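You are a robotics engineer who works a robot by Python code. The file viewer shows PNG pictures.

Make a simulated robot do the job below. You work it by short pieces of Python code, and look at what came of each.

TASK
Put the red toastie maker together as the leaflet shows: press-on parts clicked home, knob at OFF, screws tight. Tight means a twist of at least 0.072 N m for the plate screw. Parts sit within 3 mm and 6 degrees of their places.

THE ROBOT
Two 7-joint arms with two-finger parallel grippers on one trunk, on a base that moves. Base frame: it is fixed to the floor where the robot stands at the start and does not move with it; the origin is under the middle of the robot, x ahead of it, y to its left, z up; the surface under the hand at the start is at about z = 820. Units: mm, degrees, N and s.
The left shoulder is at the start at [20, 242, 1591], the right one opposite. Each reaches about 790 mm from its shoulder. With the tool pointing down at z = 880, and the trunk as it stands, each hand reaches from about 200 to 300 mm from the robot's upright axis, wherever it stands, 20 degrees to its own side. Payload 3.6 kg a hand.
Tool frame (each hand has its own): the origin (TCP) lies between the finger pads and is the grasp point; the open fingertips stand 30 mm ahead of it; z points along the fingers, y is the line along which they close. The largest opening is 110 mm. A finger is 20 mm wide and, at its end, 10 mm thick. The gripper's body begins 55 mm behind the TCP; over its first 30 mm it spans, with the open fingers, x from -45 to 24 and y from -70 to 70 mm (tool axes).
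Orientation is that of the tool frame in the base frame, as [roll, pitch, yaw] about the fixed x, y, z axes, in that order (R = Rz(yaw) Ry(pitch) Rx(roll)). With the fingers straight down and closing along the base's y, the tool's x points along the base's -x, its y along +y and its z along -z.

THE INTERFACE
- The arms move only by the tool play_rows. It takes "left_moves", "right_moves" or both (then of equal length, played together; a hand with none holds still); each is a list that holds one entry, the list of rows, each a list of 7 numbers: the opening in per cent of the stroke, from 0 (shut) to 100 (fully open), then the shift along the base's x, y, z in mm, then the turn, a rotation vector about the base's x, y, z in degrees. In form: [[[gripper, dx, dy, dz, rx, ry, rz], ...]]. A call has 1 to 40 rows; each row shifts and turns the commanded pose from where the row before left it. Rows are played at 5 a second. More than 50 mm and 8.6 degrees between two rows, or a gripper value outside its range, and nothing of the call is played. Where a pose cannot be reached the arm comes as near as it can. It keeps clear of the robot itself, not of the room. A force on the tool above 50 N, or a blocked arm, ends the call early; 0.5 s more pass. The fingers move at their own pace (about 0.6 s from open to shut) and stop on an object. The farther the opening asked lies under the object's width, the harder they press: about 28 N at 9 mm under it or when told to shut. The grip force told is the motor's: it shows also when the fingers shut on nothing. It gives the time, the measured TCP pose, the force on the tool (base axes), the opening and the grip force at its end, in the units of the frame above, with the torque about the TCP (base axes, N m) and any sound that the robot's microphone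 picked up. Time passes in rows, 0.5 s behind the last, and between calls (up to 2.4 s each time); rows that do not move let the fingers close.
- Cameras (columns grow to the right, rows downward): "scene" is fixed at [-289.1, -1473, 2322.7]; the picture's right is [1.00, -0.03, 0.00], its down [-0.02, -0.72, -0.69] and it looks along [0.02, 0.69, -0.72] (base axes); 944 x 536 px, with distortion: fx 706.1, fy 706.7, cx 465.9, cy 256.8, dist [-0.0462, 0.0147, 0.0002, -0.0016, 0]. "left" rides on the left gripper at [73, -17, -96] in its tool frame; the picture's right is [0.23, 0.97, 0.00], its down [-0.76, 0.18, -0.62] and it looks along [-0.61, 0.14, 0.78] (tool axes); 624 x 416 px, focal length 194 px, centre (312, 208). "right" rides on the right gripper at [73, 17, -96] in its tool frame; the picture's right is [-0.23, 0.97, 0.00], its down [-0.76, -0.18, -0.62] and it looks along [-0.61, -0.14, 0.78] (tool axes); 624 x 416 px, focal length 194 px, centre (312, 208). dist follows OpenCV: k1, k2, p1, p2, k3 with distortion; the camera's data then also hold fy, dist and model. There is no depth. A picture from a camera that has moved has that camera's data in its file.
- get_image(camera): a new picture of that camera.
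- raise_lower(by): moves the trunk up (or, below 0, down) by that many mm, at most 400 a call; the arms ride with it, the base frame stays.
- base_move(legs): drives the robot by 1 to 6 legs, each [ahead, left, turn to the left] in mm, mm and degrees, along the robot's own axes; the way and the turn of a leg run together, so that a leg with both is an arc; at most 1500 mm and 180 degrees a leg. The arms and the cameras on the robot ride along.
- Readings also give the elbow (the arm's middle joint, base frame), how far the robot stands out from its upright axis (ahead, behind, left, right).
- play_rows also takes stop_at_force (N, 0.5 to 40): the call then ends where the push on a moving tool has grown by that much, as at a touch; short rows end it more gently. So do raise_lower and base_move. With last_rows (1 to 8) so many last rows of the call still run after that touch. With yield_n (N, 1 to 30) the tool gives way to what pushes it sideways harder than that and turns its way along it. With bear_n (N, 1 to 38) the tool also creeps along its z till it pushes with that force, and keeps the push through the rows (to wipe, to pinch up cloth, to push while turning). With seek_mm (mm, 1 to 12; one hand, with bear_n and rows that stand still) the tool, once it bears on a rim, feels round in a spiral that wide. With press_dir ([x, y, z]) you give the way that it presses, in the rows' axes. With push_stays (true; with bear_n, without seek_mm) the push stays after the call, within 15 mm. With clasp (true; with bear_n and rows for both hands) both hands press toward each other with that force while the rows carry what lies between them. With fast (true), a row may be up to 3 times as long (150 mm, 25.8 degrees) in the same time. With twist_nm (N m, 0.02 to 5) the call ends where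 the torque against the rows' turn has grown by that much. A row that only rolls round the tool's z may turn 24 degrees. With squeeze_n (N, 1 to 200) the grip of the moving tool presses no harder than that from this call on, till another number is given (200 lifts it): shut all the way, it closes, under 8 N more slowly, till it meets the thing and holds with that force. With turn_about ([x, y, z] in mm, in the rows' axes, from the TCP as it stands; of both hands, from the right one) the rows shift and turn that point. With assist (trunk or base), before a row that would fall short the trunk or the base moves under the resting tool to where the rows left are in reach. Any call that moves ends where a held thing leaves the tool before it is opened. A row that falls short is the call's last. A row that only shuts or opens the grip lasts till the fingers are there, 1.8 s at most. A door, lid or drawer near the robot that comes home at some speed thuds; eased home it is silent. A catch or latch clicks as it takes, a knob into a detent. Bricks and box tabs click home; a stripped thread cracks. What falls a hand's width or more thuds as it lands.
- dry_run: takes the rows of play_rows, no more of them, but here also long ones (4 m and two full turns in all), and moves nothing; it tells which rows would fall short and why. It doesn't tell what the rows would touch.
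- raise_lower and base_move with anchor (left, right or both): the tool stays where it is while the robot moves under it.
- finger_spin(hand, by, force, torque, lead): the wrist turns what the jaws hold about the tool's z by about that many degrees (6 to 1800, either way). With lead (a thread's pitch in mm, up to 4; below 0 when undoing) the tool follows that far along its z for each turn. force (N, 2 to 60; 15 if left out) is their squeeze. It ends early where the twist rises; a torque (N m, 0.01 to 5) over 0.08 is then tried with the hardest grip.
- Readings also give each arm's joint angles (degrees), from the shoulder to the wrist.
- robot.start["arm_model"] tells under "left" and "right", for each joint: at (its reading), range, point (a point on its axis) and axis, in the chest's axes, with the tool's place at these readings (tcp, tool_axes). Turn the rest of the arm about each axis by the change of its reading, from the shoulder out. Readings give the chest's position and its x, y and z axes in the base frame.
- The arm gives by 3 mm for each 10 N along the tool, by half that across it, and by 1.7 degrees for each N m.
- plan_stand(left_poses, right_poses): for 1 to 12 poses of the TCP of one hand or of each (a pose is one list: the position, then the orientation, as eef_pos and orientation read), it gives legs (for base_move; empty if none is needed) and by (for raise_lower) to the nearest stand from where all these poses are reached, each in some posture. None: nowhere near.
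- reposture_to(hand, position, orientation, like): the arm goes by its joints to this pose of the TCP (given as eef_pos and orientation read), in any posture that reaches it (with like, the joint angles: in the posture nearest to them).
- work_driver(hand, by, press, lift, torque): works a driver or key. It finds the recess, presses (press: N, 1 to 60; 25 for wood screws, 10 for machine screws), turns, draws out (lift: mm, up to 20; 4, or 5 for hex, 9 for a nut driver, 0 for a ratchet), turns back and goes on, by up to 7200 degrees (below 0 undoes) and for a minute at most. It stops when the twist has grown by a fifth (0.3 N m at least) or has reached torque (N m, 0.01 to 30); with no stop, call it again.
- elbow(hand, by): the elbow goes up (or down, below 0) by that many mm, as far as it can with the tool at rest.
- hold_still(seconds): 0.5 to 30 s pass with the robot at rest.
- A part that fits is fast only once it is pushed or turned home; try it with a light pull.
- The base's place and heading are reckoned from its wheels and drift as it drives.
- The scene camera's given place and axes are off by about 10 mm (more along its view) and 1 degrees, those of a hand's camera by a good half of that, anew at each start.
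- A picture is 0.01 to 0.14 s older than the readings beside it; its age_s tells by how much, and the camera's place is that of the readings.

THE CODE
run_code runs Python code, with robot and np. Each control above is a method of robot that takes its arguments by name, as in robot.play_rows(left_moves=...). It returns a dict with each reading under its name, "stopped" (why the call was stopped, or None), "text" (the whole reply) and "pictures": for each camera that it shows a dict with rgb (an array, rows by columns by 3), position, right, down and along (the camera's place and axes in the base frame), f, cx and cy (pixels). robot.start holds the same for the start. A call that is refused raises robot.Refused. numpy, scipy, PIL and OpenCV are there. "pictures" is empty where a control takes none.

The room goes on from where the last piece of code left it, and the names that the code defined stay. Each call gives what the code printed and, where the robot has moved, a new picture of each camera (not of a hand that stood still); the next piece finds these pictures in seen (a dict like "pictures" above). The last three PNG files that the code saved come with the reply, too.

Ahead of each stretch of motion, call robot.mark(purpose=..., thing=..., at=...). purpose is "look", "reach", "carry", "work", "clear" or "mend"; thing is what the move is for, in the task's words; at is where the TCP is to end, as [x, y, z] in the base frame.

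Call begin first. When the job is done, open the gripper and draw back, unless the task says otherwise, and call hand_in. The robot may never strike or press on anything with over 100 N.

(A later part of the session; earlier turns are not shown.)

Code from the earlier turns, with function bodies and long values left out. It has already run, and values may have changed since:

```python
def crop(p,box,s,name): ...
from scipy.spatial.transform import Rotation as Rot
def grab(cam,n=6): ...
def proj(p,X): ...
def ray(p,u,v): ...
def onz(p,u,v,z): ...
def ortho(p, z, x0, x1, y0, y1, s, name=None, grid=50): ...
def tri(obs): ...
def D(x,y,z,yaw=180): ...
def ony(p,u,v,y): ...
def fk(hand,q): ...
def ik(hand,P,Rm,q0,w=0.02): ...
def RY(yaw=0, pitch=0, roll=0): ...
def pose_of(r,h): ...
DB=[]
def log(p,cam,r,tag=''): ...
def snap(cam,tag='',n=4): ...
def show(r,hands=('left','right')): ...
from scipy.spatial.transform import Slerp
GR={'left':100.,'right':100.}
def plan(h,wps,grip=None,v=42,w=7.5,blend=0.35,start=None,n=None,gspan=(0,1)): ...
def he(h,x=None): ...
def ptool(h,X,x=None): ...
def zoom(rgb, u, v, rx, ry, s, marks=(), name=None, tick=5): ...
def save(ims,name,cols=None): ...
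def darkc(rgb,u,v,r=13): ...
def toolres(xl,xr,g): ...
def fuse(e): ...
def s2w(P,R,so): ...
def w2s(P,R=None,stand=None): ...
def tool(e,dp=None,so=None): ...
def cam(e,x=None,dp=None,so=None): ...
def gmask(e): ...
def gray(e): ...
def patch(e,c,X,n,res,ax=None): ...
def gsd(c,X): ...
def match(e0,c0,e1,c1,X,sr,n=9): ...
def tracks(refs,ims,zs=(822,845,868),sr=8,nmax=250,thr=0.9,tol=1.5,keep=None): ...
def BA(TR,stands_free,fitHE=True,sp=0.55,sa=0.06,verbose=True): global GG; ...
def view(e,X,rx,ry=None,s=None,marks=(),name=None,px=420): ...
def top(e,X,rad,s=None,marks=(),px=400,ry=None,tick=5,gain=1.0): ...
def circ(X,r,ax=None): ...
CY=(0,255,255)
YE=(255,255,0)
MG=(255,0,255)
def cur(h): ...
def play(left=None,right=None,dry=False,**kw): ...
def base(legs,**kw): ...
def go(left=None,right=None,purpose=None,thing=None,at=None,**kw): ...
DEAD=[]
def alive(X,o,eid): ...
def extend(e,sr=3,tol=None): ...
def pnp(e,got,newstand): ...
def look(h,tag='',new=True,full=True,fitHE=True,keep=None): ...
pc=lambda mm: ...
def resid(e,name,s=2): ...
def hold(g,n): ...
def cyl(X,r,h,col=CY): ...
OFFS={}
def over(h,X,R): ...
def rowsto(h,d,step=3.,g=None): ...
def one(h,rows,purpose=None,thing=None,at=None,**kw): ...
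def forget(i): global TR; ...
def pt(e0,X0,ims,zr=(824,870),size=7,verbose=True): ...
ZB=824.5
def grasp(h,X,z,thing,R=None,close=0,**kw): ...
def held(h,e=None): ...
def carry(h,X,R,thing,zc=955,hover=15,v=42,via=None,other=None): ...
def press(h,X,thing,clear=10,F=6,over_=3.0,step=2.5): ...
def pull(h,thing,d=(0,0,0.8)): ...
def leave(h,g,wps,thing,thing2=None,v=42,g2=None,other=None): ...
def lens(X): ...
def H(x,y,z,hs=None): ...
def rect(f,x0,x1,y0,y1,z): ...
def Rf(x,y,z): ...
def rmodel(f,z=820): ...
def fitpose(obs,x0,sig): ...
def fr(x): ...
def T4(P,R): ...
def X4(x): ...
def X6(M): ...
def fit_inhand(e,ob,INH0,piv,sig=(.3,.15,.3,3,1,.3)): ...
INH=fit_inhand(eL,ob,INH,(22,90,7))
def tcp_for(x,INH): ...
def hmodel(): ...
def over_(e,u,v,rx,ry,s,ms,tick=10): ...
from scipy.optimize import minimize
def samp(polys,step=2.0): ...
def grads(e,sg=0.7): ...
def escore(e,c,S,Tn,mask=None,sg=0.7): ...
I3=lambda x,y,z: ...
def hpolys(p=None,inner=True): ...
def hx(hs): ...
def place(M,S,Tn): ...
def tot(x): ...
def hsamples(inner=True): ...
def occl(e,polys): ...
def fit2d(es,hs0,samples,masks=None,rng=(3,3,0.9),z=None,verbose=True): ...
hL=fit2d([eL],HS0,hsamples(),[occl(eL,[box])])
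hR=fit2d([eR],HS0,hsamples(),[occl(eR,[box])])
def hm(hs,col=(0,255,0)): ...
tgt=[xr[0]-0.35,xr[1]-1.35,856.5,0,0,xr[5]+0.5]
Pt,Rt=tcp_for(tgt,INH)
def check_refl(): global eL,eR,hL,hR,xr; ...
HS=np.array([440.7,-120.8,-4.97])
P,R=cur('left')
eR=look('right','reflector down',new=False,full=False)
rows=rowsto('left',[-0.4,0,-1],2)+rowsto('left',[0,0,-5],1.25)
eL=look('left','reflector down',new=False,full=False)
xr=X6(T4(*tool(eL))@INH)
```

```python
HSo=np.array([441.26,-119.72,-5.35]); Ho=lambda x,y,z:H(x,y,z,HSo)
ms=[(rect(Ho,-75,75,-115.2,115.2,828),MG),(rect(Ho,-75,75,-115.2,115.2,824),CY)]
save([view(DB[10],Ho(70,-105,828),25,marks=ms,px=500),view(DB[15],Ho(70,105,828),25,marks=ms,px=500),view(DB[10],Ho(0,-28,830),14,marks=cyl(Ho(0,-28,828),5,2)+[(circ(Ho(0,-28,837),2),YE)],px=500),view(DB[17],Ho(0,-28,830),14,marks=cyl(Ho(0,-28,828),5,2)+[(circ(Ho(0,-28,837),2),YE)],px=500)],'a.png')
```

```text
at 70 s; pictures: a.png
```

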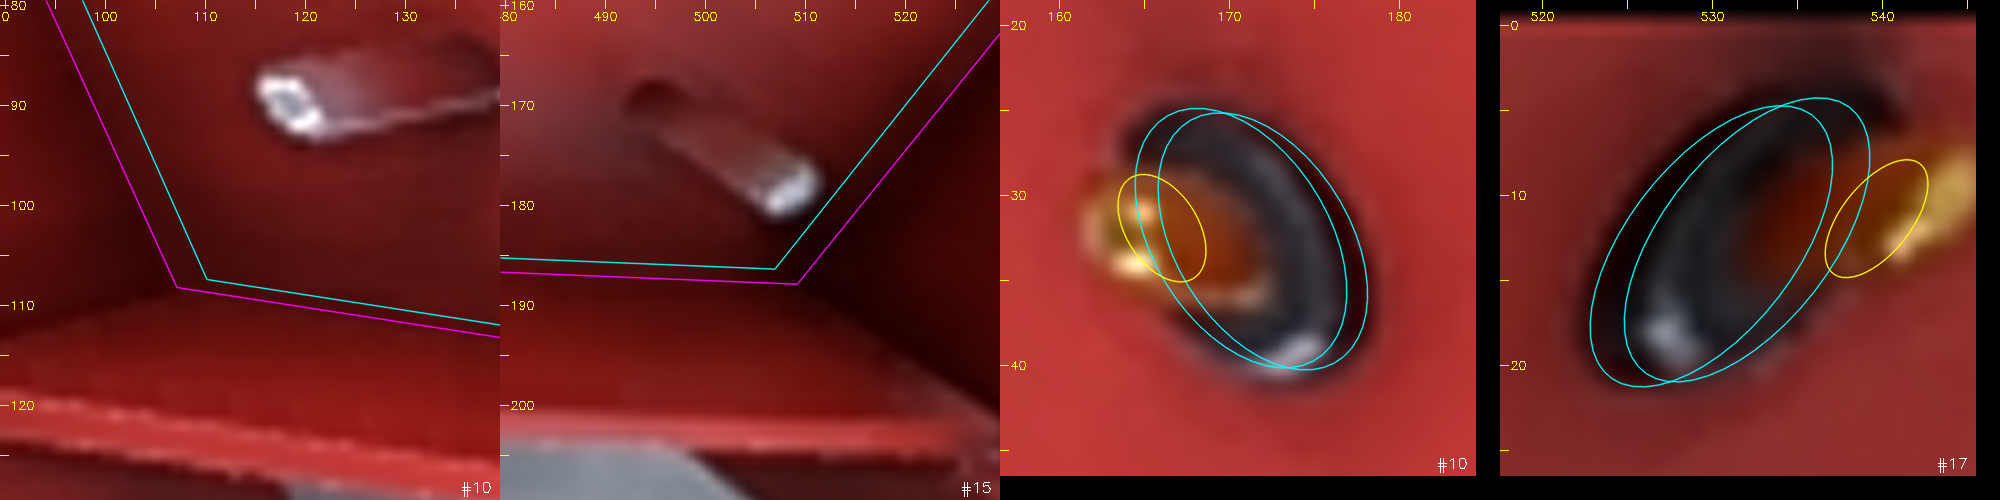

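```python
TH=np.array([626.3,-61.2,ZB]); P,R=cur('left')
eL=leave('left',8,[(P+[0,0,55],None),((505,-55,940),RY(-8)),((590,-61,935),None),((TH[0],TH[1],900),None),((TH[0],TH[1],877),None)],'reflector','thermostat',g2=29)
eR=look('right','reflector in',new=False,full=False)
def thermo(X): return cyl(X,10.2,6)+[(circ(X+[0,0,14.8],10.7),YE)]
xr=np.r_[HS[:2],828.3,0,0,HS[2]]
save([view(eL,TH+[0,0,7],28,marks=thermo(TH),px=600),over_(eR,504,60,120,60,5,rmodel(fr(xr),0)+hm(HS))],'a.png')
```

```text
dry: every row is in reach
t 73.1 stopped: None
  left [627.3, -61.9, 877.0] [-180.0, -0.2, 172.0] F [0.2, -0.1, -0.8] T [0.01, 0.01, -0.02] w 29.0 g 0.0 q [60.5, 8.1, -60.9, 64.3, 86.3, -113.3, 75.4] el [409.8, 128.6, 1074.1]
  > left joints allow a turn about the tool's z of: [240.0, -100.0]
  base [91.1, -128.3, 0.0] chest [129.4, -130.1, 1246.1]
#35 left matched 60 err 0.23 new 31 P [628.26 -63.34 877.74] rot [-0.1   0.2  -7.94] dp [-0.09 -0.39  0.29 -0.06  0.05  0.03] so [ 1.01 -0.73 -0.14 -0.01]
#36 right matched 155 err 0.14 new 0 P [ 544.4  -338.7   965.39] rot [ 0.12 -0.37 10.25] dp [ 0.9   0.06 -0.04  0.07  0.01 -0.01] so [ 1.01 -0.73 -0.14 -0.01]
at 73 s; pictures: scene, left
```

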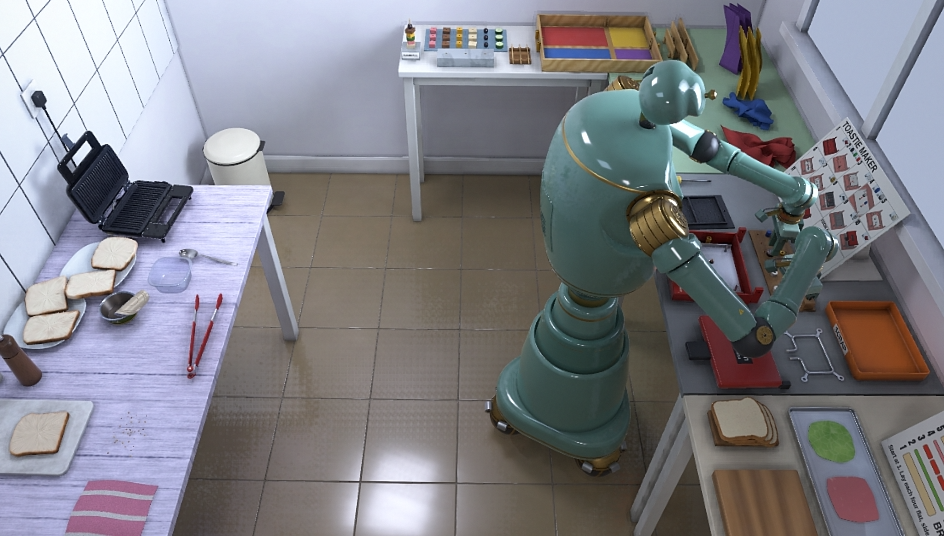

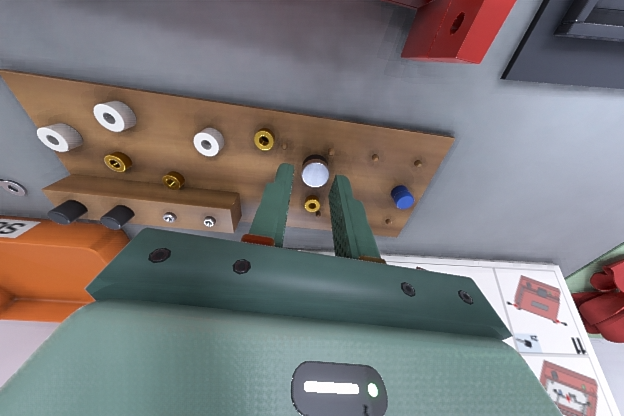

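View /workdir/runs/start0/a.png

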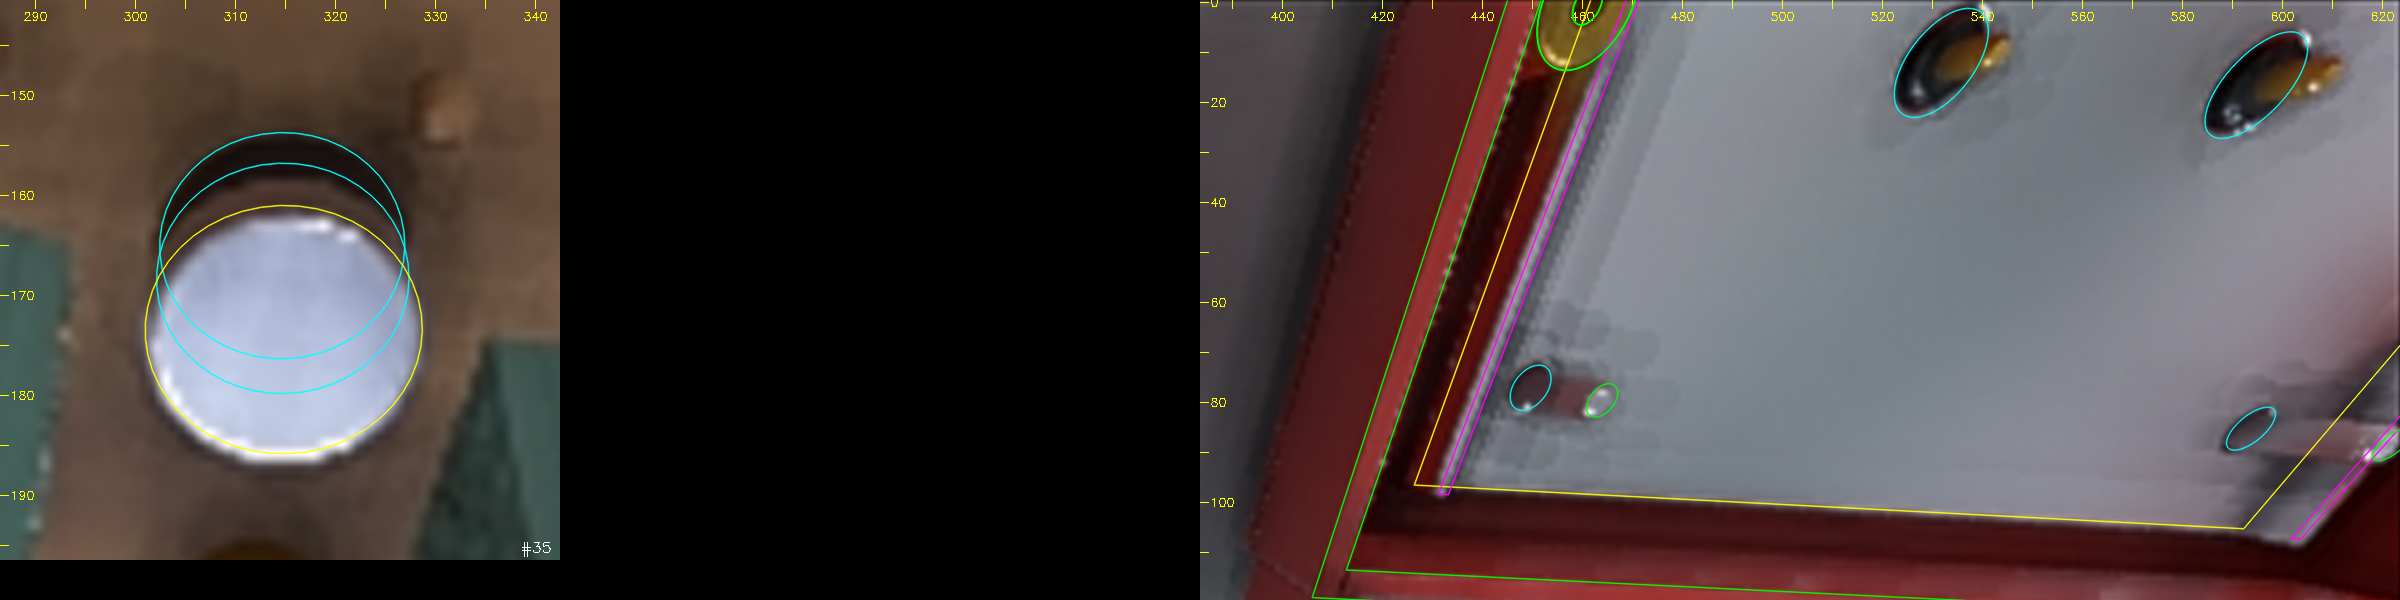

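```python
TH=np.array([626.6,-61.2,ZB])
eL=grasp('left',TH,859.5,'thermostat')
def thermo(X): return [(circ(X,10.1),CY),(circ(X+[0,0,15.7],10.2),YE)]
im1=view(eL,TH+[0,0,7],28,marks=thermo(held('left')),px=560)
PT=H(0,28,831.2)
eL=carry('left',PT,RY(-8),'thermostat',zc=925,hover=30)
def hfit(e,masks=None,rng=(1.5,1.5,.5)):
    return fit2d([e],HS,hsamples(),masks,rng=rng)
hL=hfit(eL)
def post(X): return [(circ(X,5.2),(0,255,0)),(circ(X+[0,0,7.5],2),(0,255,0)),(circ(X,2.5),(0,255,0))]
save([im1,view(eL,PT+[0,0,22],34,marks=thermo(held('left'))+post(H(0,28,831.2,hL)),px=560),view(eL,H(0,-28,835),14,marks=post(H(0,-28,831.2,hL)),px=560)],'a.png')
```

```text
dry: every row is in reach
t 74.8 stopped: None
  left [623.7, -58.4, 857.6] [-179.9, -0.3, 172.2] F [-0.3, 0.8, -0.1] T [0.03, 0.0, 0.0] w 20.4 g 27.6 q [58.8, 8.2, -61.2, 63.0, 83.6, -110.1, 72.9] el [405.6, 130.4, 1068.7]
  > left joints allow a turn about the tool's z of: [240.0, -100.0]
  base [91.1, -128.3, 0.0] chest [129.4, -130.1, 1246.1]
#37 left matched 65 err 0.18 new 0 P [624.75 -59.55 858.15] rot [-0.06  0.23 -7.87] dp [ 0.01 -0.44  0.05  0.   -0.02  0.02] so [ 1.09 -0.78 -0.14 -0.  ]
offset [-2.19 -1.35 33.65]
dry: every row is in reach
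t 76.9 stopped: None
  left [437.0, -92.1, 896.0] [179.9, 0.3, 171.7] F [0.3, -0.1, 0.3] T [0.02, 0.03, -0.04] w 20.4 g 28.2 q [53.6, 19.4, -75.3, 111.5, 97.3, -127.4, 119.8] el [376.7, 188.5, 1044.7]
  > left joints allow a turn about the tool's z of: [300.0, -50.0]
  base [91.1, -128.3, 0.0] chest [129.2, -130.1, 1246.5]
#38 left matched 32 err 0.22 new 21 P [438.57 -92.74 896.32] rot [ 0.09 -0.3  -8.38] dp [ 0.48  0.03 -0.    0.01  0.02 -0.03] so [ 1.12 -0.81 -0.19 -0.01]
held at [440.91 -93.03 862.68] to go [  2.21   0.13 -31.48]
fit [38] [ 440.75 -120.52   -5.01] 2637 median 1646
at 77 s; pictures: scene, left, a.png
```

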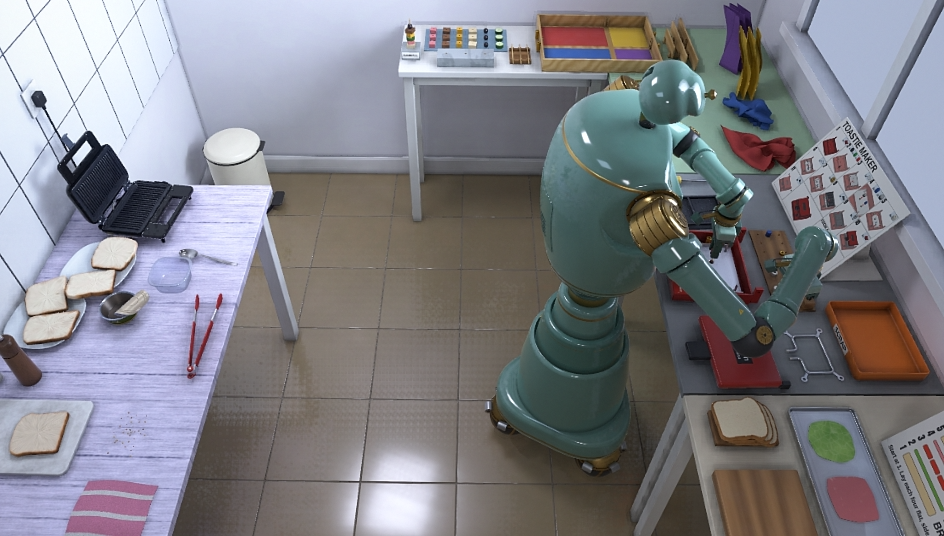

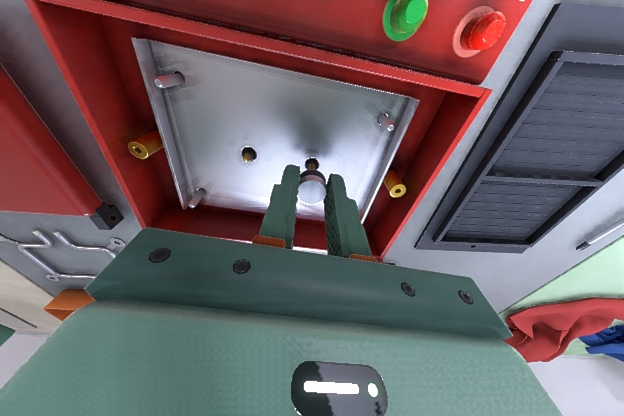

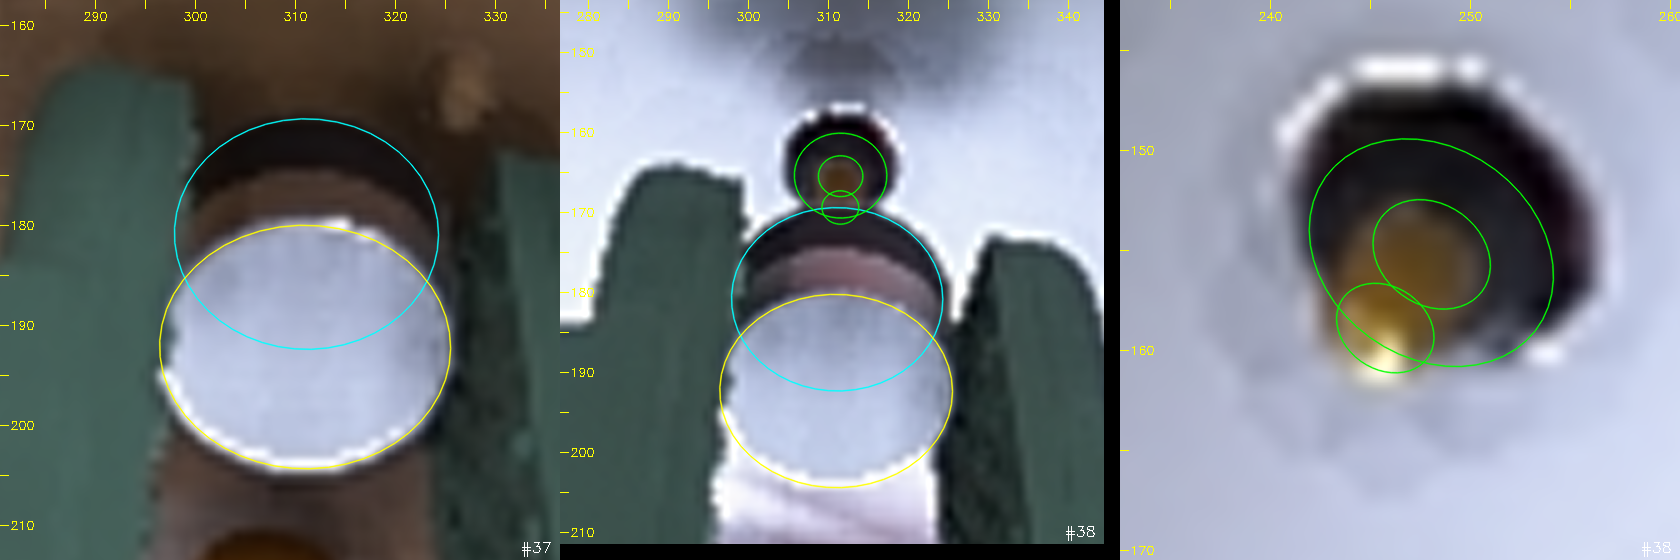

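```python
def lower(h,fX,clear,thing,masks=None):
    """slow descent to `clear` above the seat with the correction, then re-measure against the housing"""
    global hL
    d=fX(hL)-held(h); d[2]+=clear
    one(h,plan(h,[(cur(h)[0]+[d[0],d[1],d[2]*0.5],None),(cur(h)[0]+d,None)],v=7),'carry',thing,cur(h)[0]+d,quiet=True)
    e=look(h,thing+' low',new=False,full=False); hL=hfit(e,rng=(1.2,1.2,.4)); d=fX(hL)-held(h); print('to go',d.round(2)); return e
OFFS['left'][0]-=0.2
fT=lambda hs:H(0,28,831.5,hs)
eL=lower('left',fT,11.5,'thermostat')
r=press('left',fT(hL),'thermostat',clear=9,F=9)
def check(h,r,thing):
    if 'snap' in r['text'] or 'click' in r['text']:
        fz=r[h+'_force'][2]; return pull(h,thing,(0,0,0.6+max(0,fz)*0.3))
check('left',r,'thermostat');
```

```text
dry: every row is in reach
#39 left matched 40 err 0.29 new 0 P [442.83 -91.84 875.5 ] rot [ 0.07 -0.26 -8.35] dp [ 0.09 -0.24  0.31  0.02  0.    0.03] so [ 1.12 -0.81 -0.19 -0.01]
fit [39] [ 440.97 -120.68   -4.97] 2130 median 1526
to go [ -1.95  -0.61 -10.36]
dry: every row is in reach
t 80.2 stopped: stopped in row 6 (left hand): the force on the tool changed by as much as was asked; the commanded pose now lies on the row's line, as far along as the tool got
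  left [438.4, -91.6, 867.0] [179.9, 0.3, 171.7] F [-1.5, 0.9, 1.2] T [0.01, 0.02, 0.0] w 20.4 g 27.9 q [48.6, 18.8, -74.0, 107.7, 90.1, -124.3, 113.6] el [360.1, 185.7, 1025.5]
  > left joints allow a turn about the tool's z of: [280.0, -50.0]
  > heard: snap
  > stopped in row 6 (left hand): the force on the tool changed by as much as was asked; the commanded pose now lies on the row's line, as far along as the tool got
  base [91.0, -128.3, 0.0] chest [129.0, -130.1, 1246.2]
seat error [-1.3  0.1  1.7]
pull [-0.9, -2.18, -2.17] [438.4, -91.5, 867.0] []
at 81 s; pictures: scene, left
```

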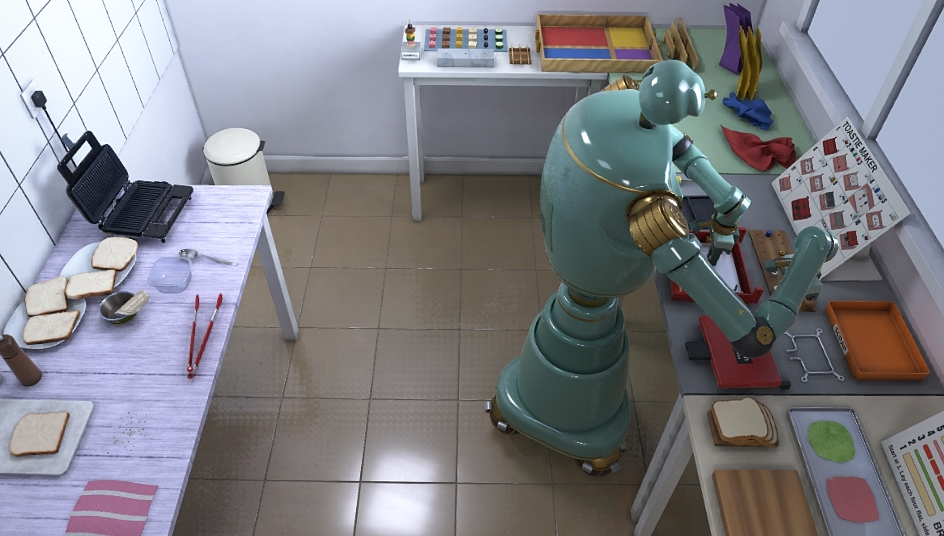

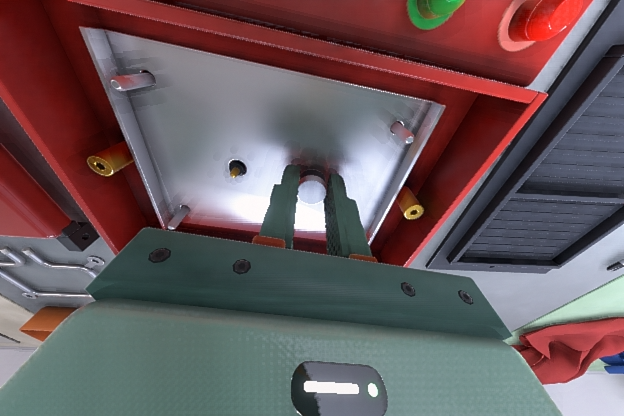

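```python
def plan(h,wps,grip=None,v=42,w=7.5,blend=0.35,start=None,n=None,gspan=(0,1)):
    """wps: list of (pos,R[,speed]). Smooth path with rounded corners, eased ends -> rows"""
    P0,R0_=start if start is not None else cur(h)
    Ps=[np.array(P0,float)];Rs=[R0_];vs=[]
    for wp in wps:
        p,R=wp[:2]; vs.append(wp[2] if len(wp)>2 else v)
        Ps.append(np.array(p,float) if p is not None else Ps[-1]); Rs.append(R if R is not None else Rs[-1])
    segs=[max(np.linalg.norm(Ps[i+1]-Ps[i])/vs[i],np.degrees(Rot.from_matrix(Rs[i+1]@Rs[i].T).magnitude())/w,1e-3) for i in range(len(wps))]
    T=np.r_[0,np.cumsum(segs)]; sl=Slerp(T,Rot.from_matrix(np.array(Rs)))
    Ps=np.array(Ps)
    def lin(t): return np.array([np.interp(t,T,Ps[:,k]) for k in range(3)])
    def pos(t):
        for i in range(1,len(T)-1):
            b=min(blend*segs[i-1],blend*segs[i],1.5)
            if abs(t-T[i])<b:
                s=(t-T[i]+b)/(2*b); return (1-s)**2*lin(T[i]-b)+2*s*(1-s)*Ps[i]+s*s*lin(T[i]+b)
        return lin(t)
    if n is None: n=max(1,int(np.ceil(T[-1]+(1.2 if T[-1]>1.0 else 0))))
    wt=np.ones(n)
    if n>=3: wt[0]=0.5; wt[-1]=0.35
    ts=np.r_[0,np.cumsum(wt)]/wt.sum()*T[-1]; ts[-1]=T[-1]
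    g0=GR[h]; g1=g0 if grip is None else grip
    rows=[]
    for i in range(n):
        s=np.clip(((i+1)/n-gspan[0])/(gspan[1]-gspan[0]),0,1)
        dr=(sl(ts[i+1])*sl(ts[i]).inv()).as_rotvec(degrees=True)
        rows.append([float(g0+(g1-g0)*s)]+[float(a) for a in pos(ts[i+1])-pos(ts[i])]+[float(a) for a in dr])
    return rows
def down(X,z,R=None,hi=38):
    return [((X[0],X[1],z+hi),R),((X[0],X[1],z+16),None,18),((X[0],X[1],z),None,7)]
def carry(h,X,R,thing,zc=925,hover=15,v=42,via=None,other=None):
    P,R0_=cur(h); T=over(h,np.array(X)+[0,0,hover],R)
    w=[((P[0],P[1],max(P[2]+15,zc-25)),R0_,25)]
    d=T[:2]-P[:2]; L=np.linalg.norm(d); u=d/L
    if via is None:
        w+=[((*(P[:2]+u*min(40,L*.3)),zc),Slerp([0,1],Rot.from_matrix([R0_,R]))(0.2).as_matrix()),((*(T[:2]-u*min(20,L*.2)),max(zc,T[2]+35)),R)]
    else: w+=via
    w+=down(T,T[2],R,hi=30)
    a={h:plan(h,w,v=v)}
    if other is not None: a['left' if h=='right' else 'right']=other
    go(a.get('left'),a.get('right'),'carry',thing,T)
    e=look(h,thing+' over'); print('held at',held(h).round(2),'to go',(np.array(X)-held(h)).round(2)); return e
FU=np.array([643.6,16.2,ZB]); P,R=cur('left')
eL=leave('left',27,[(P+[0,0,45],None,25),((510,-65,932),None),((590,-45,932),RY(-5))]+down(FU,878),'thermostat','blue fuse',g2=22)
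def fuse_m(X): return [(circ(X,7),CY),(circ(X+[0,0,17],7),YE)]
save([view(eL,FU+[0,0,8],22,marks=fuse_m(FU),px=500),view(DB[37],FU+[0,0,8],22,marks=fuse_m(FU),px=500)],'a.png')
```

```text
dry: every row is in reach
t 84.6 stopped: None
  left [644.9, 16.7, 877.6] [-180.0, 0.0, 175.3] F [0.3, -0.9, 0.5] T [0.01, 0.01, -0.01] w 22.3 g 0.1 q [59.2, 16.7, -56.6, 66.2, 87.2, -113.2, 70.6] el [402.4, 177.0, 1074.8]
  > left joints allow a turn about the tool's z of: [240.0, -100.0]
  base [91.1, -128.3, 0.0] chest [129.3, -130.0, 1246.5]
#40 left matched 61 err 0.21 new 33 P [645.14  16.18 878.69] rot [ 0.01  0.01 -4.73] dp [-0.15 -0.41  1.06 -0.   -0.01  0.05] so [ 1.11 -0.83 -0.17 -0.  ]
at 85 s; pictures: scene, left, a.png
```

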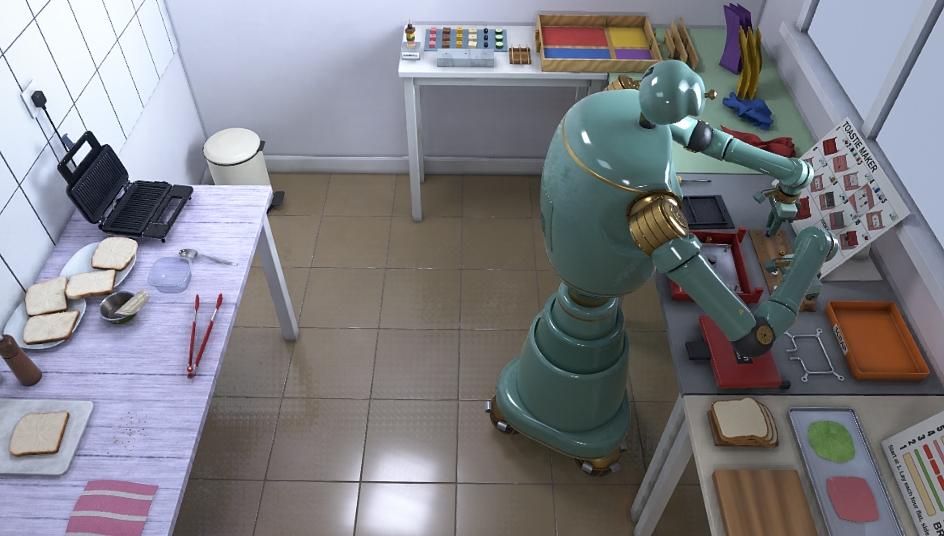

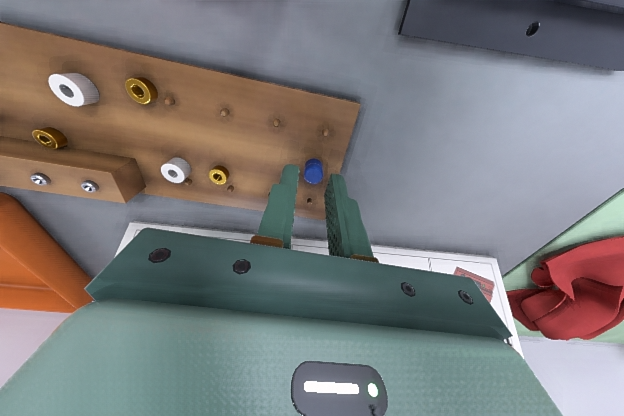

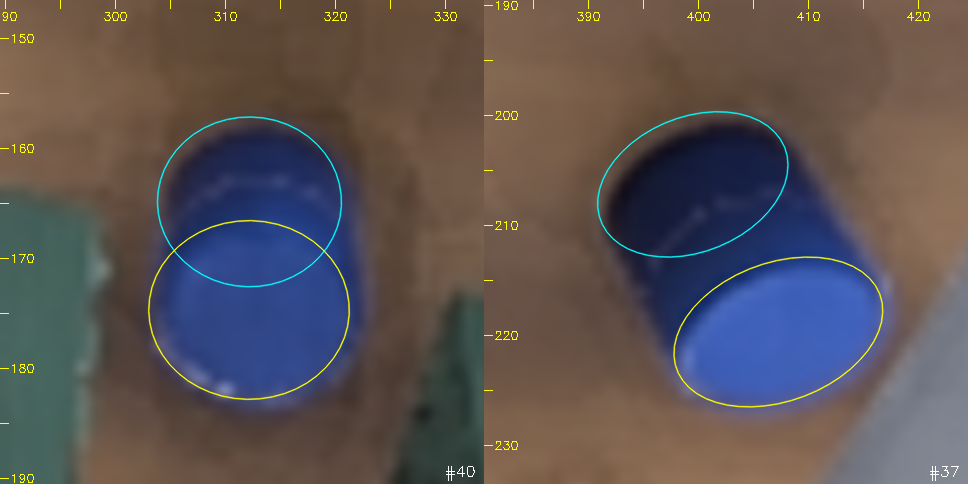

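```python
FU=np.array([644.3,16.8,ZB])
eL=grasp('left',FU,859,'blue fuse')
def fuse_m(X): return [(circ(X,7),CY),(circ(X+[0,0,17.3],7),YE)]
im1=view(eL,FU+[0,0,8],24,marks=fuse_m(held('left')),px=560)
HS=np.array([440.85,-120.65,-4.98])
fF=lambda hs:H(0,-28,832.3,hs)
eL=carry('left',fF(HS),RY(-20),'blue fuse',zc=933,hover=19)
hL=hfit(eL); print((fF(hL)-held('left')).round(2))
def post(X): return [(circ(X,5.0),(0,255,0)),(circ(X+[0,0,7],1.5),(0,255,0)),(circ(X,2.5),(0,255,0))]
save([im1,view(eL,fF(hL)+[0,0,16],28,marks=fuse_m(held('left'))+post(fF(hL)),px=560)],'a.png')
```

```text
dry: every row is in reach
t 86.1 stopped: None
  left [642.9, 17.8, 857.6] [-179.9, 0.0, 175.3] F [-0.2, 0.4, 0.2] T [0.01, -0.01, 0.0] w 13.7 g 27.8 q [57.8, 15.9, -56.9, 63.7, 84.1, -109.4, 67.5] el [399.5, 176.1, 1068.8]
  > left joints allow a turn about the tool's z of: [240.0, -100.0]
  base [91.1, -128.3, 0.0] chest [129.3, -130.1, 1246.5]
#41 left matched 81 err 0.23 new 0 P [643.54  16.35 857.32] rot [-0.06  0.04 -4.74] dp [-0.57 -0.52 -0.24  0.02  0.03  0.04] so [ 1.13 -0.83 -0.17 -0.  ]
offset [-0.74  0.55 32.82]
dry: every row is in reach
t 89.0 stopped: None
  left [437.4, -145.3, 885.2] [179.7, 0.3, 160.0] F [0.1, -0.4, -0.6] T [-0.01, -0.01, 0.02] w 13.7 g 28.2 q [52.5, 9.4, -76.2, 102.2, 93.8, -127.7, 108.5] el [380.0, 134.7, 1035.3]
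  > left joints allow a turn about the tool's z of: [280.0, -60.0]
  base [91.1, -128.3, 0.0] chest [129.2, -130.2, 1246.7]
#42 left matched 47 err 0.33 new 26 P [ 439.37 -146.92  885.33] rot [  0.22  -0.34 -20.03] dp [ 0.71 -0.28  0.28 -0.03 -0.04  0.02] so [ 1.22 -0.86 -0.12  0.  ]
held at [ 440.3  -147.13  852.51] to go [ -1.88  -1.42 -20.21]
fit [42] [ 440.98 -120.87   -4.95] 2957 median 1762
[ -1.73  -1.64 -20.21]
at 89 s; pictures: scene, left, a.png
```

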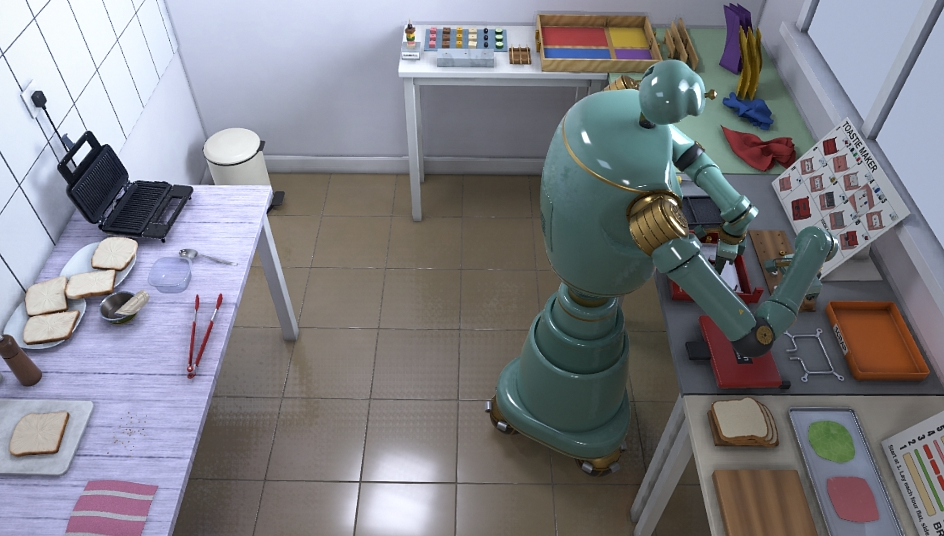

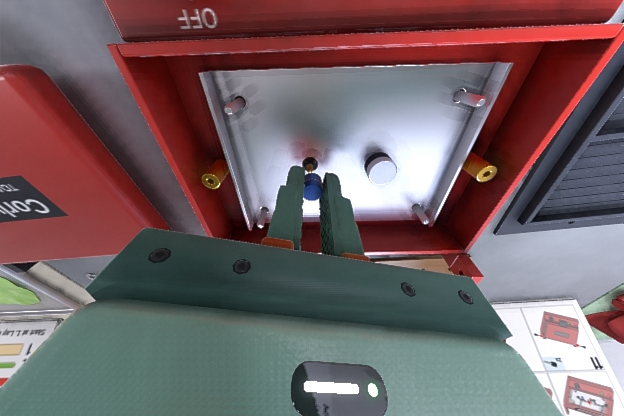

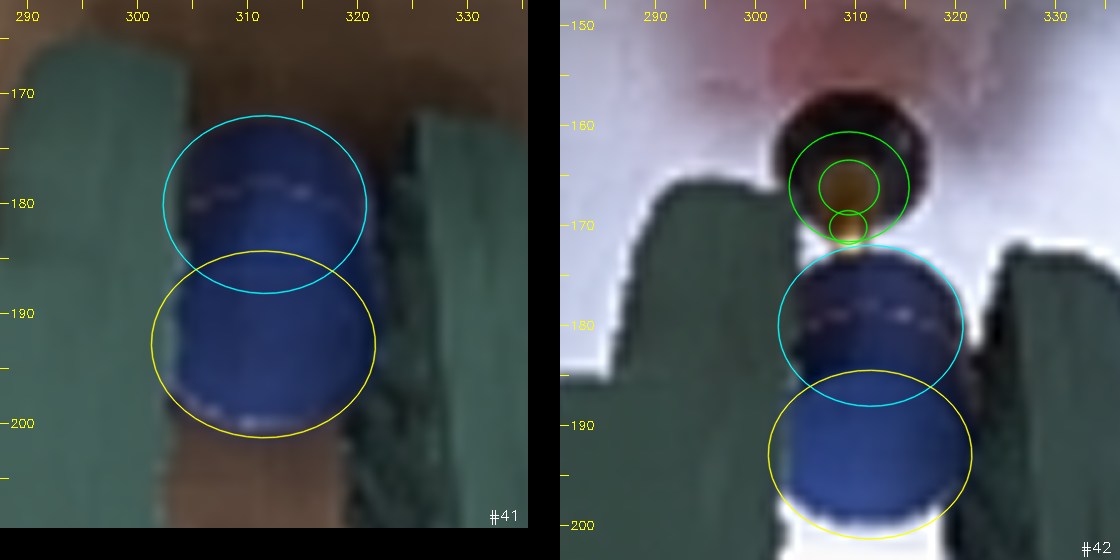

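```python
OFFS['left'][1]=0.3; OFFS['left'][0]+=0.1
fF=lambda hs:H(0.2,-28,832.3,hs)
eL=lower('left',fF,10.5,'blue fuse')
r=press('left',fF(hL),'blue fuse',clear=8.5,F=9)
check('left',r,'blue fuse');
```

```text
dry: every row is in reach
#43 left matched 51 err 0.43 new 0 P [ 436.36 -149.23  875.18] rot [  0.22  -0.27 -20.06] dp [-0.56 -0.08 -0.33 -0.04 -0.04 -0.03] so [ 1.22 -0.86 -0.12  0.  ]
fit [43] [ 440.86 -120.87   -4.95] 2927 median 1897
to go [  1.39   0.32 -10.06]
dry: every row is in reach
t 92.0 stopped: stopped in row 6 (left hand): the force on the tool changed by as much as was asked; the commanded pose now lies on the row's line, as far along as the tool got
  left [436.6, -147.9, 864.7] [179.8, 0.1, 160.1] F [-2.2, 2.2, 0.2] T [0.04, 0.03, -0.03] w 13.7 g 27.6 q [49.3, 8.8, -75.6, 99.7, 89.0, -125.6, 104.7] el [368.4, 131.7, 1021.9]
  > left joints allow a turn about the tool's z of: [270.0, -60.0]
  > heard: snap
  > stopped in row 6 (left hand): the force on the tool changed by as much as was asked; the commanded pose now lies on the row's line, as far along as the tool got
  base [91.1, -128.3, 0.0] chest [127.3, -130.7, 1245.5]
seat error [-0.   0.2 -0.5]
pull [-3.15, 0.21, -3.84] [436.8, -147.9, 864.7] []
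at 93 s; pictures: scene, left
```

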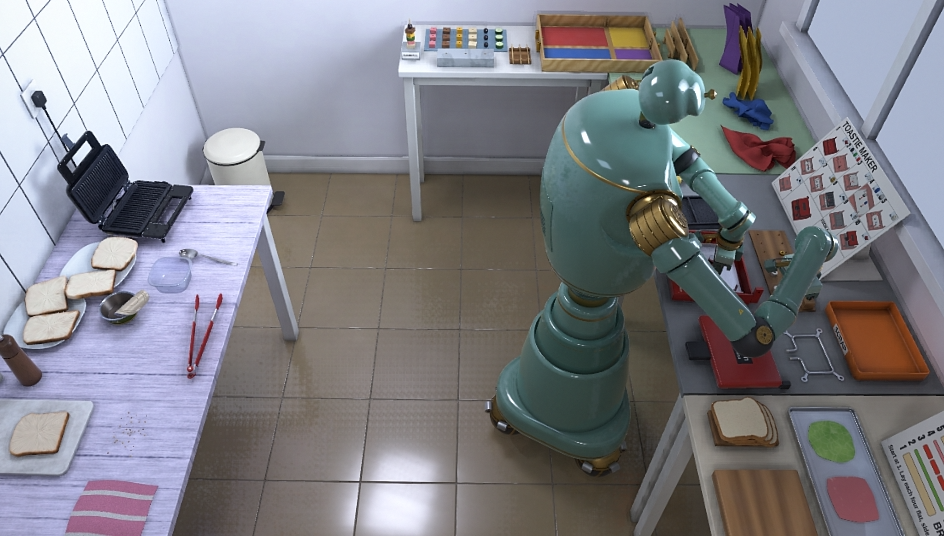

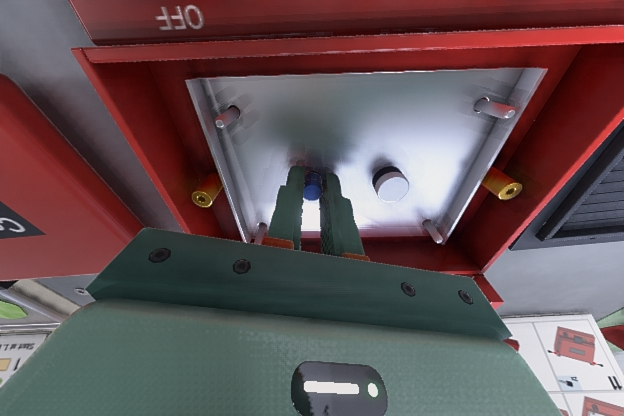

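```python
def ring(ro,ri,z):
    a=samp([circ([0,0,z],ro)],(48,)); b=samp([circ([0,0,z],ri)],(24,)); return np.r_[a[0],b[0]],np.r_[a[1],b[1]]
def fitring(es,X,ro,ri,fitz=True,rng=2.0,fitr=False):
    C=[cam(e) for e in es]
    def f(x):
        S,Tn=ring(x[3],x[4],x[2]); S=S+[x[0],x[1],0]; return -sum(escore(e,c,S,Tn) for e,c in zip(es,C))
    x=np.r_[X,ro,ri].astype(float); g=np.arange(-rng,rng+.01,0.5)
    x[:2]+=min(([a,b] for a in g for b in g),key=lambda d:f(x+[d[0],d[1],0,0,0]))
    idx=[0,1]+([2] if fitz else [])+([3,4] if fitr else [])
    def ff(y): z=x.copy(); z[idx]=y; return f(z)
    s=minimize(ff,x[idx],method='Nelder-Mead',options=dict(initial_simplex=x[idx]+np.r_[np.zeros((1,len(idx))),np.eye(len(idx))*.3],xatol=.01,fatol=.01))
    x[idx]=s.x; print('ring',x.round(2),round(-s.fun)); return x[:3]
I=[DB[k] for k in (17,18,19,21,22,35,37,40,41)]
X,_=tri([(cam(DB[21]),196,139),(cam(DB[40]),175,171)]); print(X)
SP=[fitring(I,X,9,3,fitr=True) for X in [(X[0],X[1],836.8),(611,-141.1,836.8),(599.1,-200.2,836.8),(618.1,-247.8,836.8)]]
CP=[fitring(I,X,7,3,fitr=True) for X in [(660.9,-60.5,832.7),(605.7,-100.7,832.7),(648.8,-180,832.7),(635.5,-218,832.7)]]
ms=[(circ(X,9),CY) for X in SP]+[(circ(X,7),CY) for X in CP]
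save([top(DB[35],[645,-160,835],62,ry=115,px=1400,marks=ms)],'a.png')
```

```text
[659.58599059 -90.93734482 836.16009526]
ring [661.34 -92.94 837.04   8.58   3.38] 2646
ring [ 611.6  -140.87  837.04    8.6     3.4 ] 2965
ring [ 599.65 -200.39  836.93    8.62    3.37] 1714
ring [ 618.47 -247.8   836.95    8.63    3.31] 1203
ring [661.85 -60.25 832.94   6.99   3.35] 2309
ring [ 606.3  -100.7   832.95    7.08    3.36] 2389
ring [ 648.98 -180.36  832.56    7.12    2.69] 1626
ring [ 635.63 -218.12  832.85    7.22    3.14] 1574
at 93 s; pictures: a.png
```

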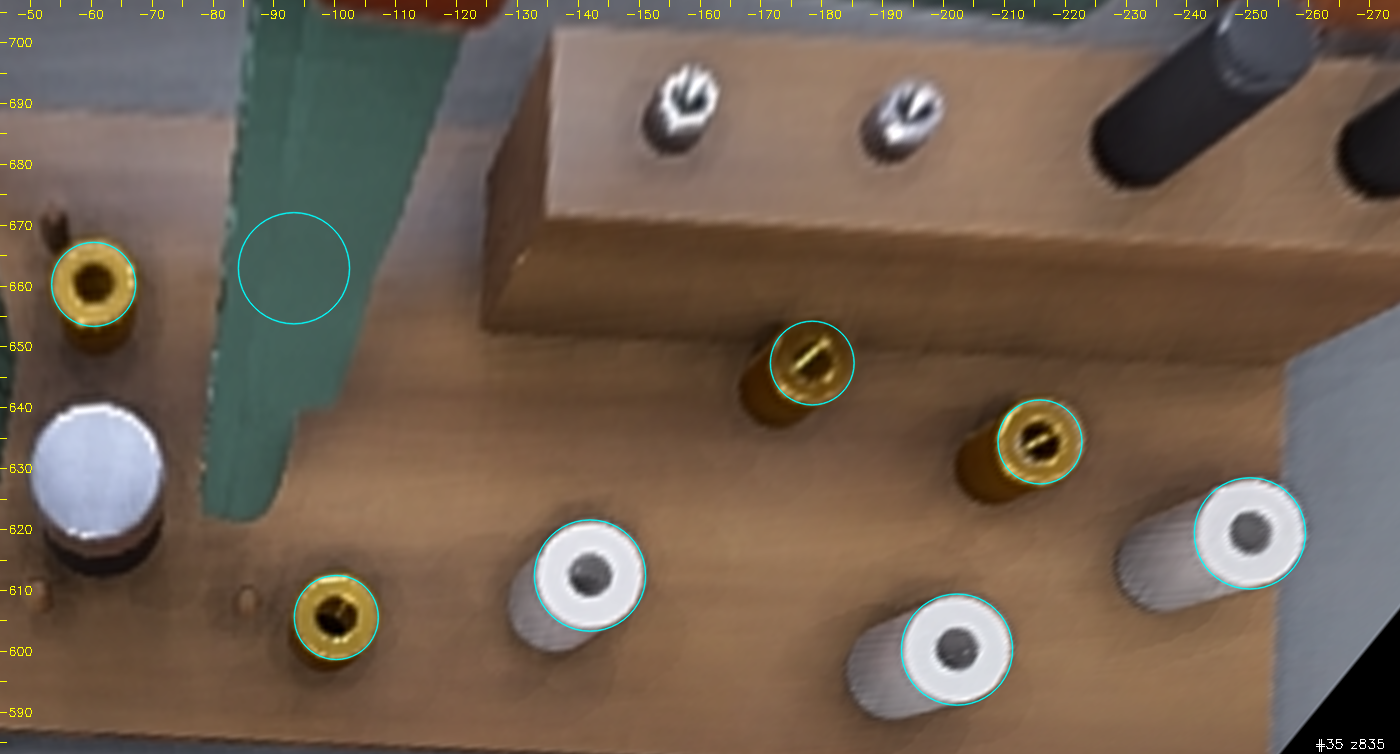

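```python
CMD={'left':np.zeros(3),'right':np.zeros(3)}; BIAS={'left':[],'right':[]}
_play2=play
def play(left=None,right=None,dry=False,**kw):
    r=_play2(left,right,dry=dry,**kw)
    if not dry:
        for h,x in (('left',left),('right',right)):
            if x is not None: CMD[h]=CMD[h]+np.sum(np.array(x)[:,1:4],0)
    return r
_look=look
def look(h,*a,**k):
    e=_look(h,*a,**k); BIAS[h].append((e['id'],tool(e)[0]-CMD[h])); return e
def spacer_m(X): return [(circ(X,8.6),CY),(circ(X+[0,0,12.5],8.6),YE),(circ(X+[0,0,12.5],3.35),YE)]
base_=lambda X:np.array([X[0],X[1],ZB])
S_=base_(SP[0]); P,R=cur('left')
eL=leave('left',20,[(P+[0,0,45],None,25),((500,-125,925),RY(-15)),((590,-100,920),RY(-8))]+down(S_,874),'blue fuse','spacer',g2=24)
S_=base_(fitring([eL],SP[0],8.6,3.35,fitz=False))
save([view(eL,S_+[0,0,8],24,marks=spacer_m(S_),px=500)],'a.png')
```

```text
dry: every row is in reach
t 97.1 stopped: None
  left [660.0, -91.6, 875.2] [-179.9, 0.1, 171.6] F [0.1, 0.2, -0.4] T [0.01, 0.01, 0.02] w 23.9 g 0.0 q [65.7, -2.6, -60.3, 43.5, 81.0, -105.1, 64.1] el [424.5, 71.3, 1102.3]
  > left joints allow a turn about the tool's z of: [230.0, -110.0]
  base [91.1, -128.3, 0.0] chest [127.8, -130.9, 1245.7]
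#44 left matched 69 err 0.26 new 44 P [661.04 -93.41 876.37] rot [ 0.03 -0.14 -8.3 ] dp [-0.35 -0.53  0.98  0.06  0.    0.05] so [ 1.18 -0.85 -0.1   0.  ]
ring [661.37 -92.87 837.04   8.6    3.35] 316
at 97 s; pictures: scene, left, a.png
```

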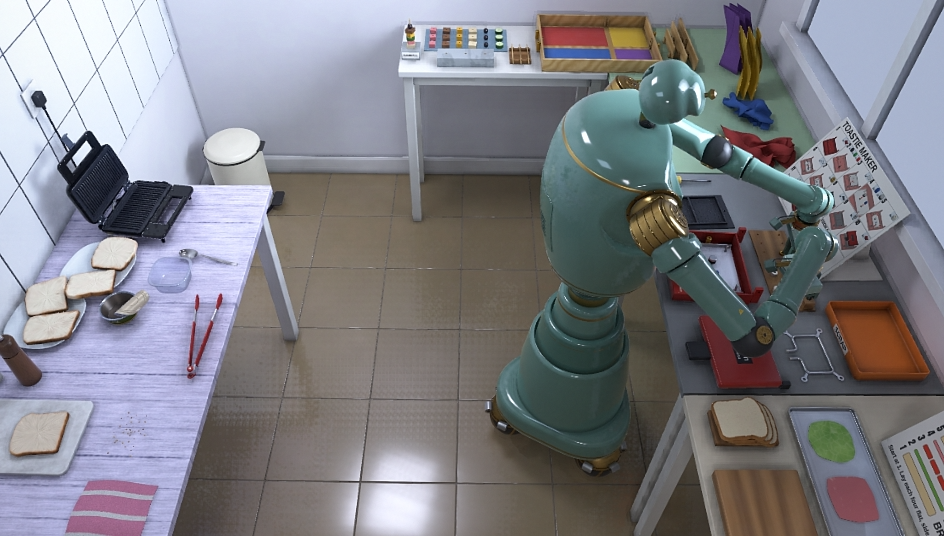

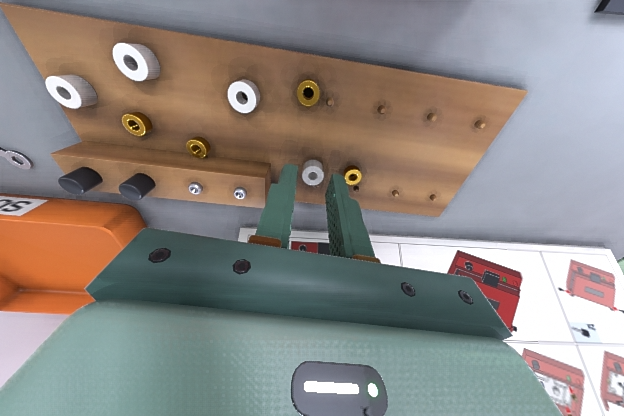

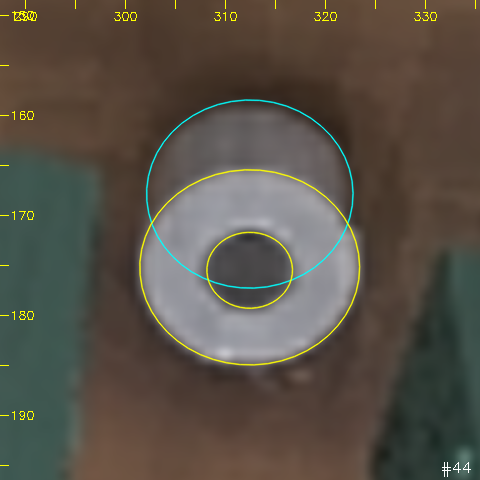

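```python
def graspring(h,X,z,thing,ro,ri,ht,R=None,**kw):
    e=grasp(h,X,z,thing,R,**kw); Y=fitring([e],held(h)+[0,0,ht],ro,ri,fitz=False,rng=1.0)
    P,Rm=tool(e); OFFS[h]=Rm.T@(Y-[0,0,ht]-P); print('in hand',OFFS[h].round(2)); return e
eL=graspring('left',S_,860.6,'spacer',8.6,3.35,12.5)
im1=view(eL,S_+[0,0,8],24,marks=spacer_m(held('left')),px=560)
ZR=830.3
stud=lambda a,b,z=ZR:(lambda hs:H(47.5*a,75*b,z,hs))
fS=stud(1,1)
eL=carry('left',fS(HS),RY(-95),'spacer',zc=930,hover=37,via=[((625,-85,925),RY(-30)),((520,-60,932),RY(-90))])
hL=hfit(eL); print((fS(hL)-held('left')).round(2))
def stud_m(X): return [(circ([X[0],X[1],830.3],2.6),(0,255,0)),(circ([X[0],X[1],852.5],2.6),(0,255,0))]
save([im1,view(eL,fS(hL)+[0,0,26],28,marks=spacer_m(held('left'))+stud_m(fS(hL)),px=560)],'a.png')
```

```text
dry: every row is in reach
t 98.7 stopped: None
  left [661.5, -91.1, 860.8] [-179.9, 0.1, 171.6] F [0.4, 0.5, -0.2] T [0.0, 0.0, -0.01] w 14.9 g 28.0 q [65.5, -4.1, -60.7, 39.1, 78.9, -101.2, 60.5] el [425.9, 63.3, 1099.3]
  > left joints allow a turn about the tool's z of: [230.0, -110.0]
  base [91.1, -128.3, 0.0] chest [127.8, -130.9, 1245.7]
#45 left matched 87 err 0.26 new 0 P [662.41 -92.75 860.52] rot [ 0.05 -0.14 -8.38] dp [ 0.41 -0.18 -0.52  0.05 -0.02  0.05] so [ 1.19 -0.85 -0.1   0.  ]
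offset [ 1.1  -0.31 36.01]
ring [661.5  -92.51 837.     8.6    3.35] 100
in hand [ 1.02  0.07 36.01]
dry: every row is in reach
t 102.7 stopped: None
  left [491.3, -50.1, 903.0] [-179.8, 0.1, 85.2] F [0.1, 0.5, -0.6] T [0.0, 0.01, -0.03] w 14.9 g 28.1 q [49.2, 21.5, -62.1, 105.5, 98.8, -133.4, 22.0] el [363.1, 203.7, 1036.9]
  > left joints allow a turn about the tool's z of: [200.0, -150.0]
  base [91.1, -128.3, 0.0] chest [127.8, -130.8, 1245.3]
#46 left matched 53 err 0.21 new 7 P [493.42 -51.86 903.34] rot [ -0.15  -0.07 -94.8 ] dp [ 0.39  0.31  0.42 -0.01  0.    0.01] so [ 1.24 -0.85 -0.05  0.  ]
held at [493.48 -50.88 867.33] to go [  1.2    0.82 -37.03]
fit [46] [ 440.29 -121.12   -5.03] 1414 median 747
[  0.7    0.31 -37.03]
at 103 s; pictures: scene, left, a.png
```

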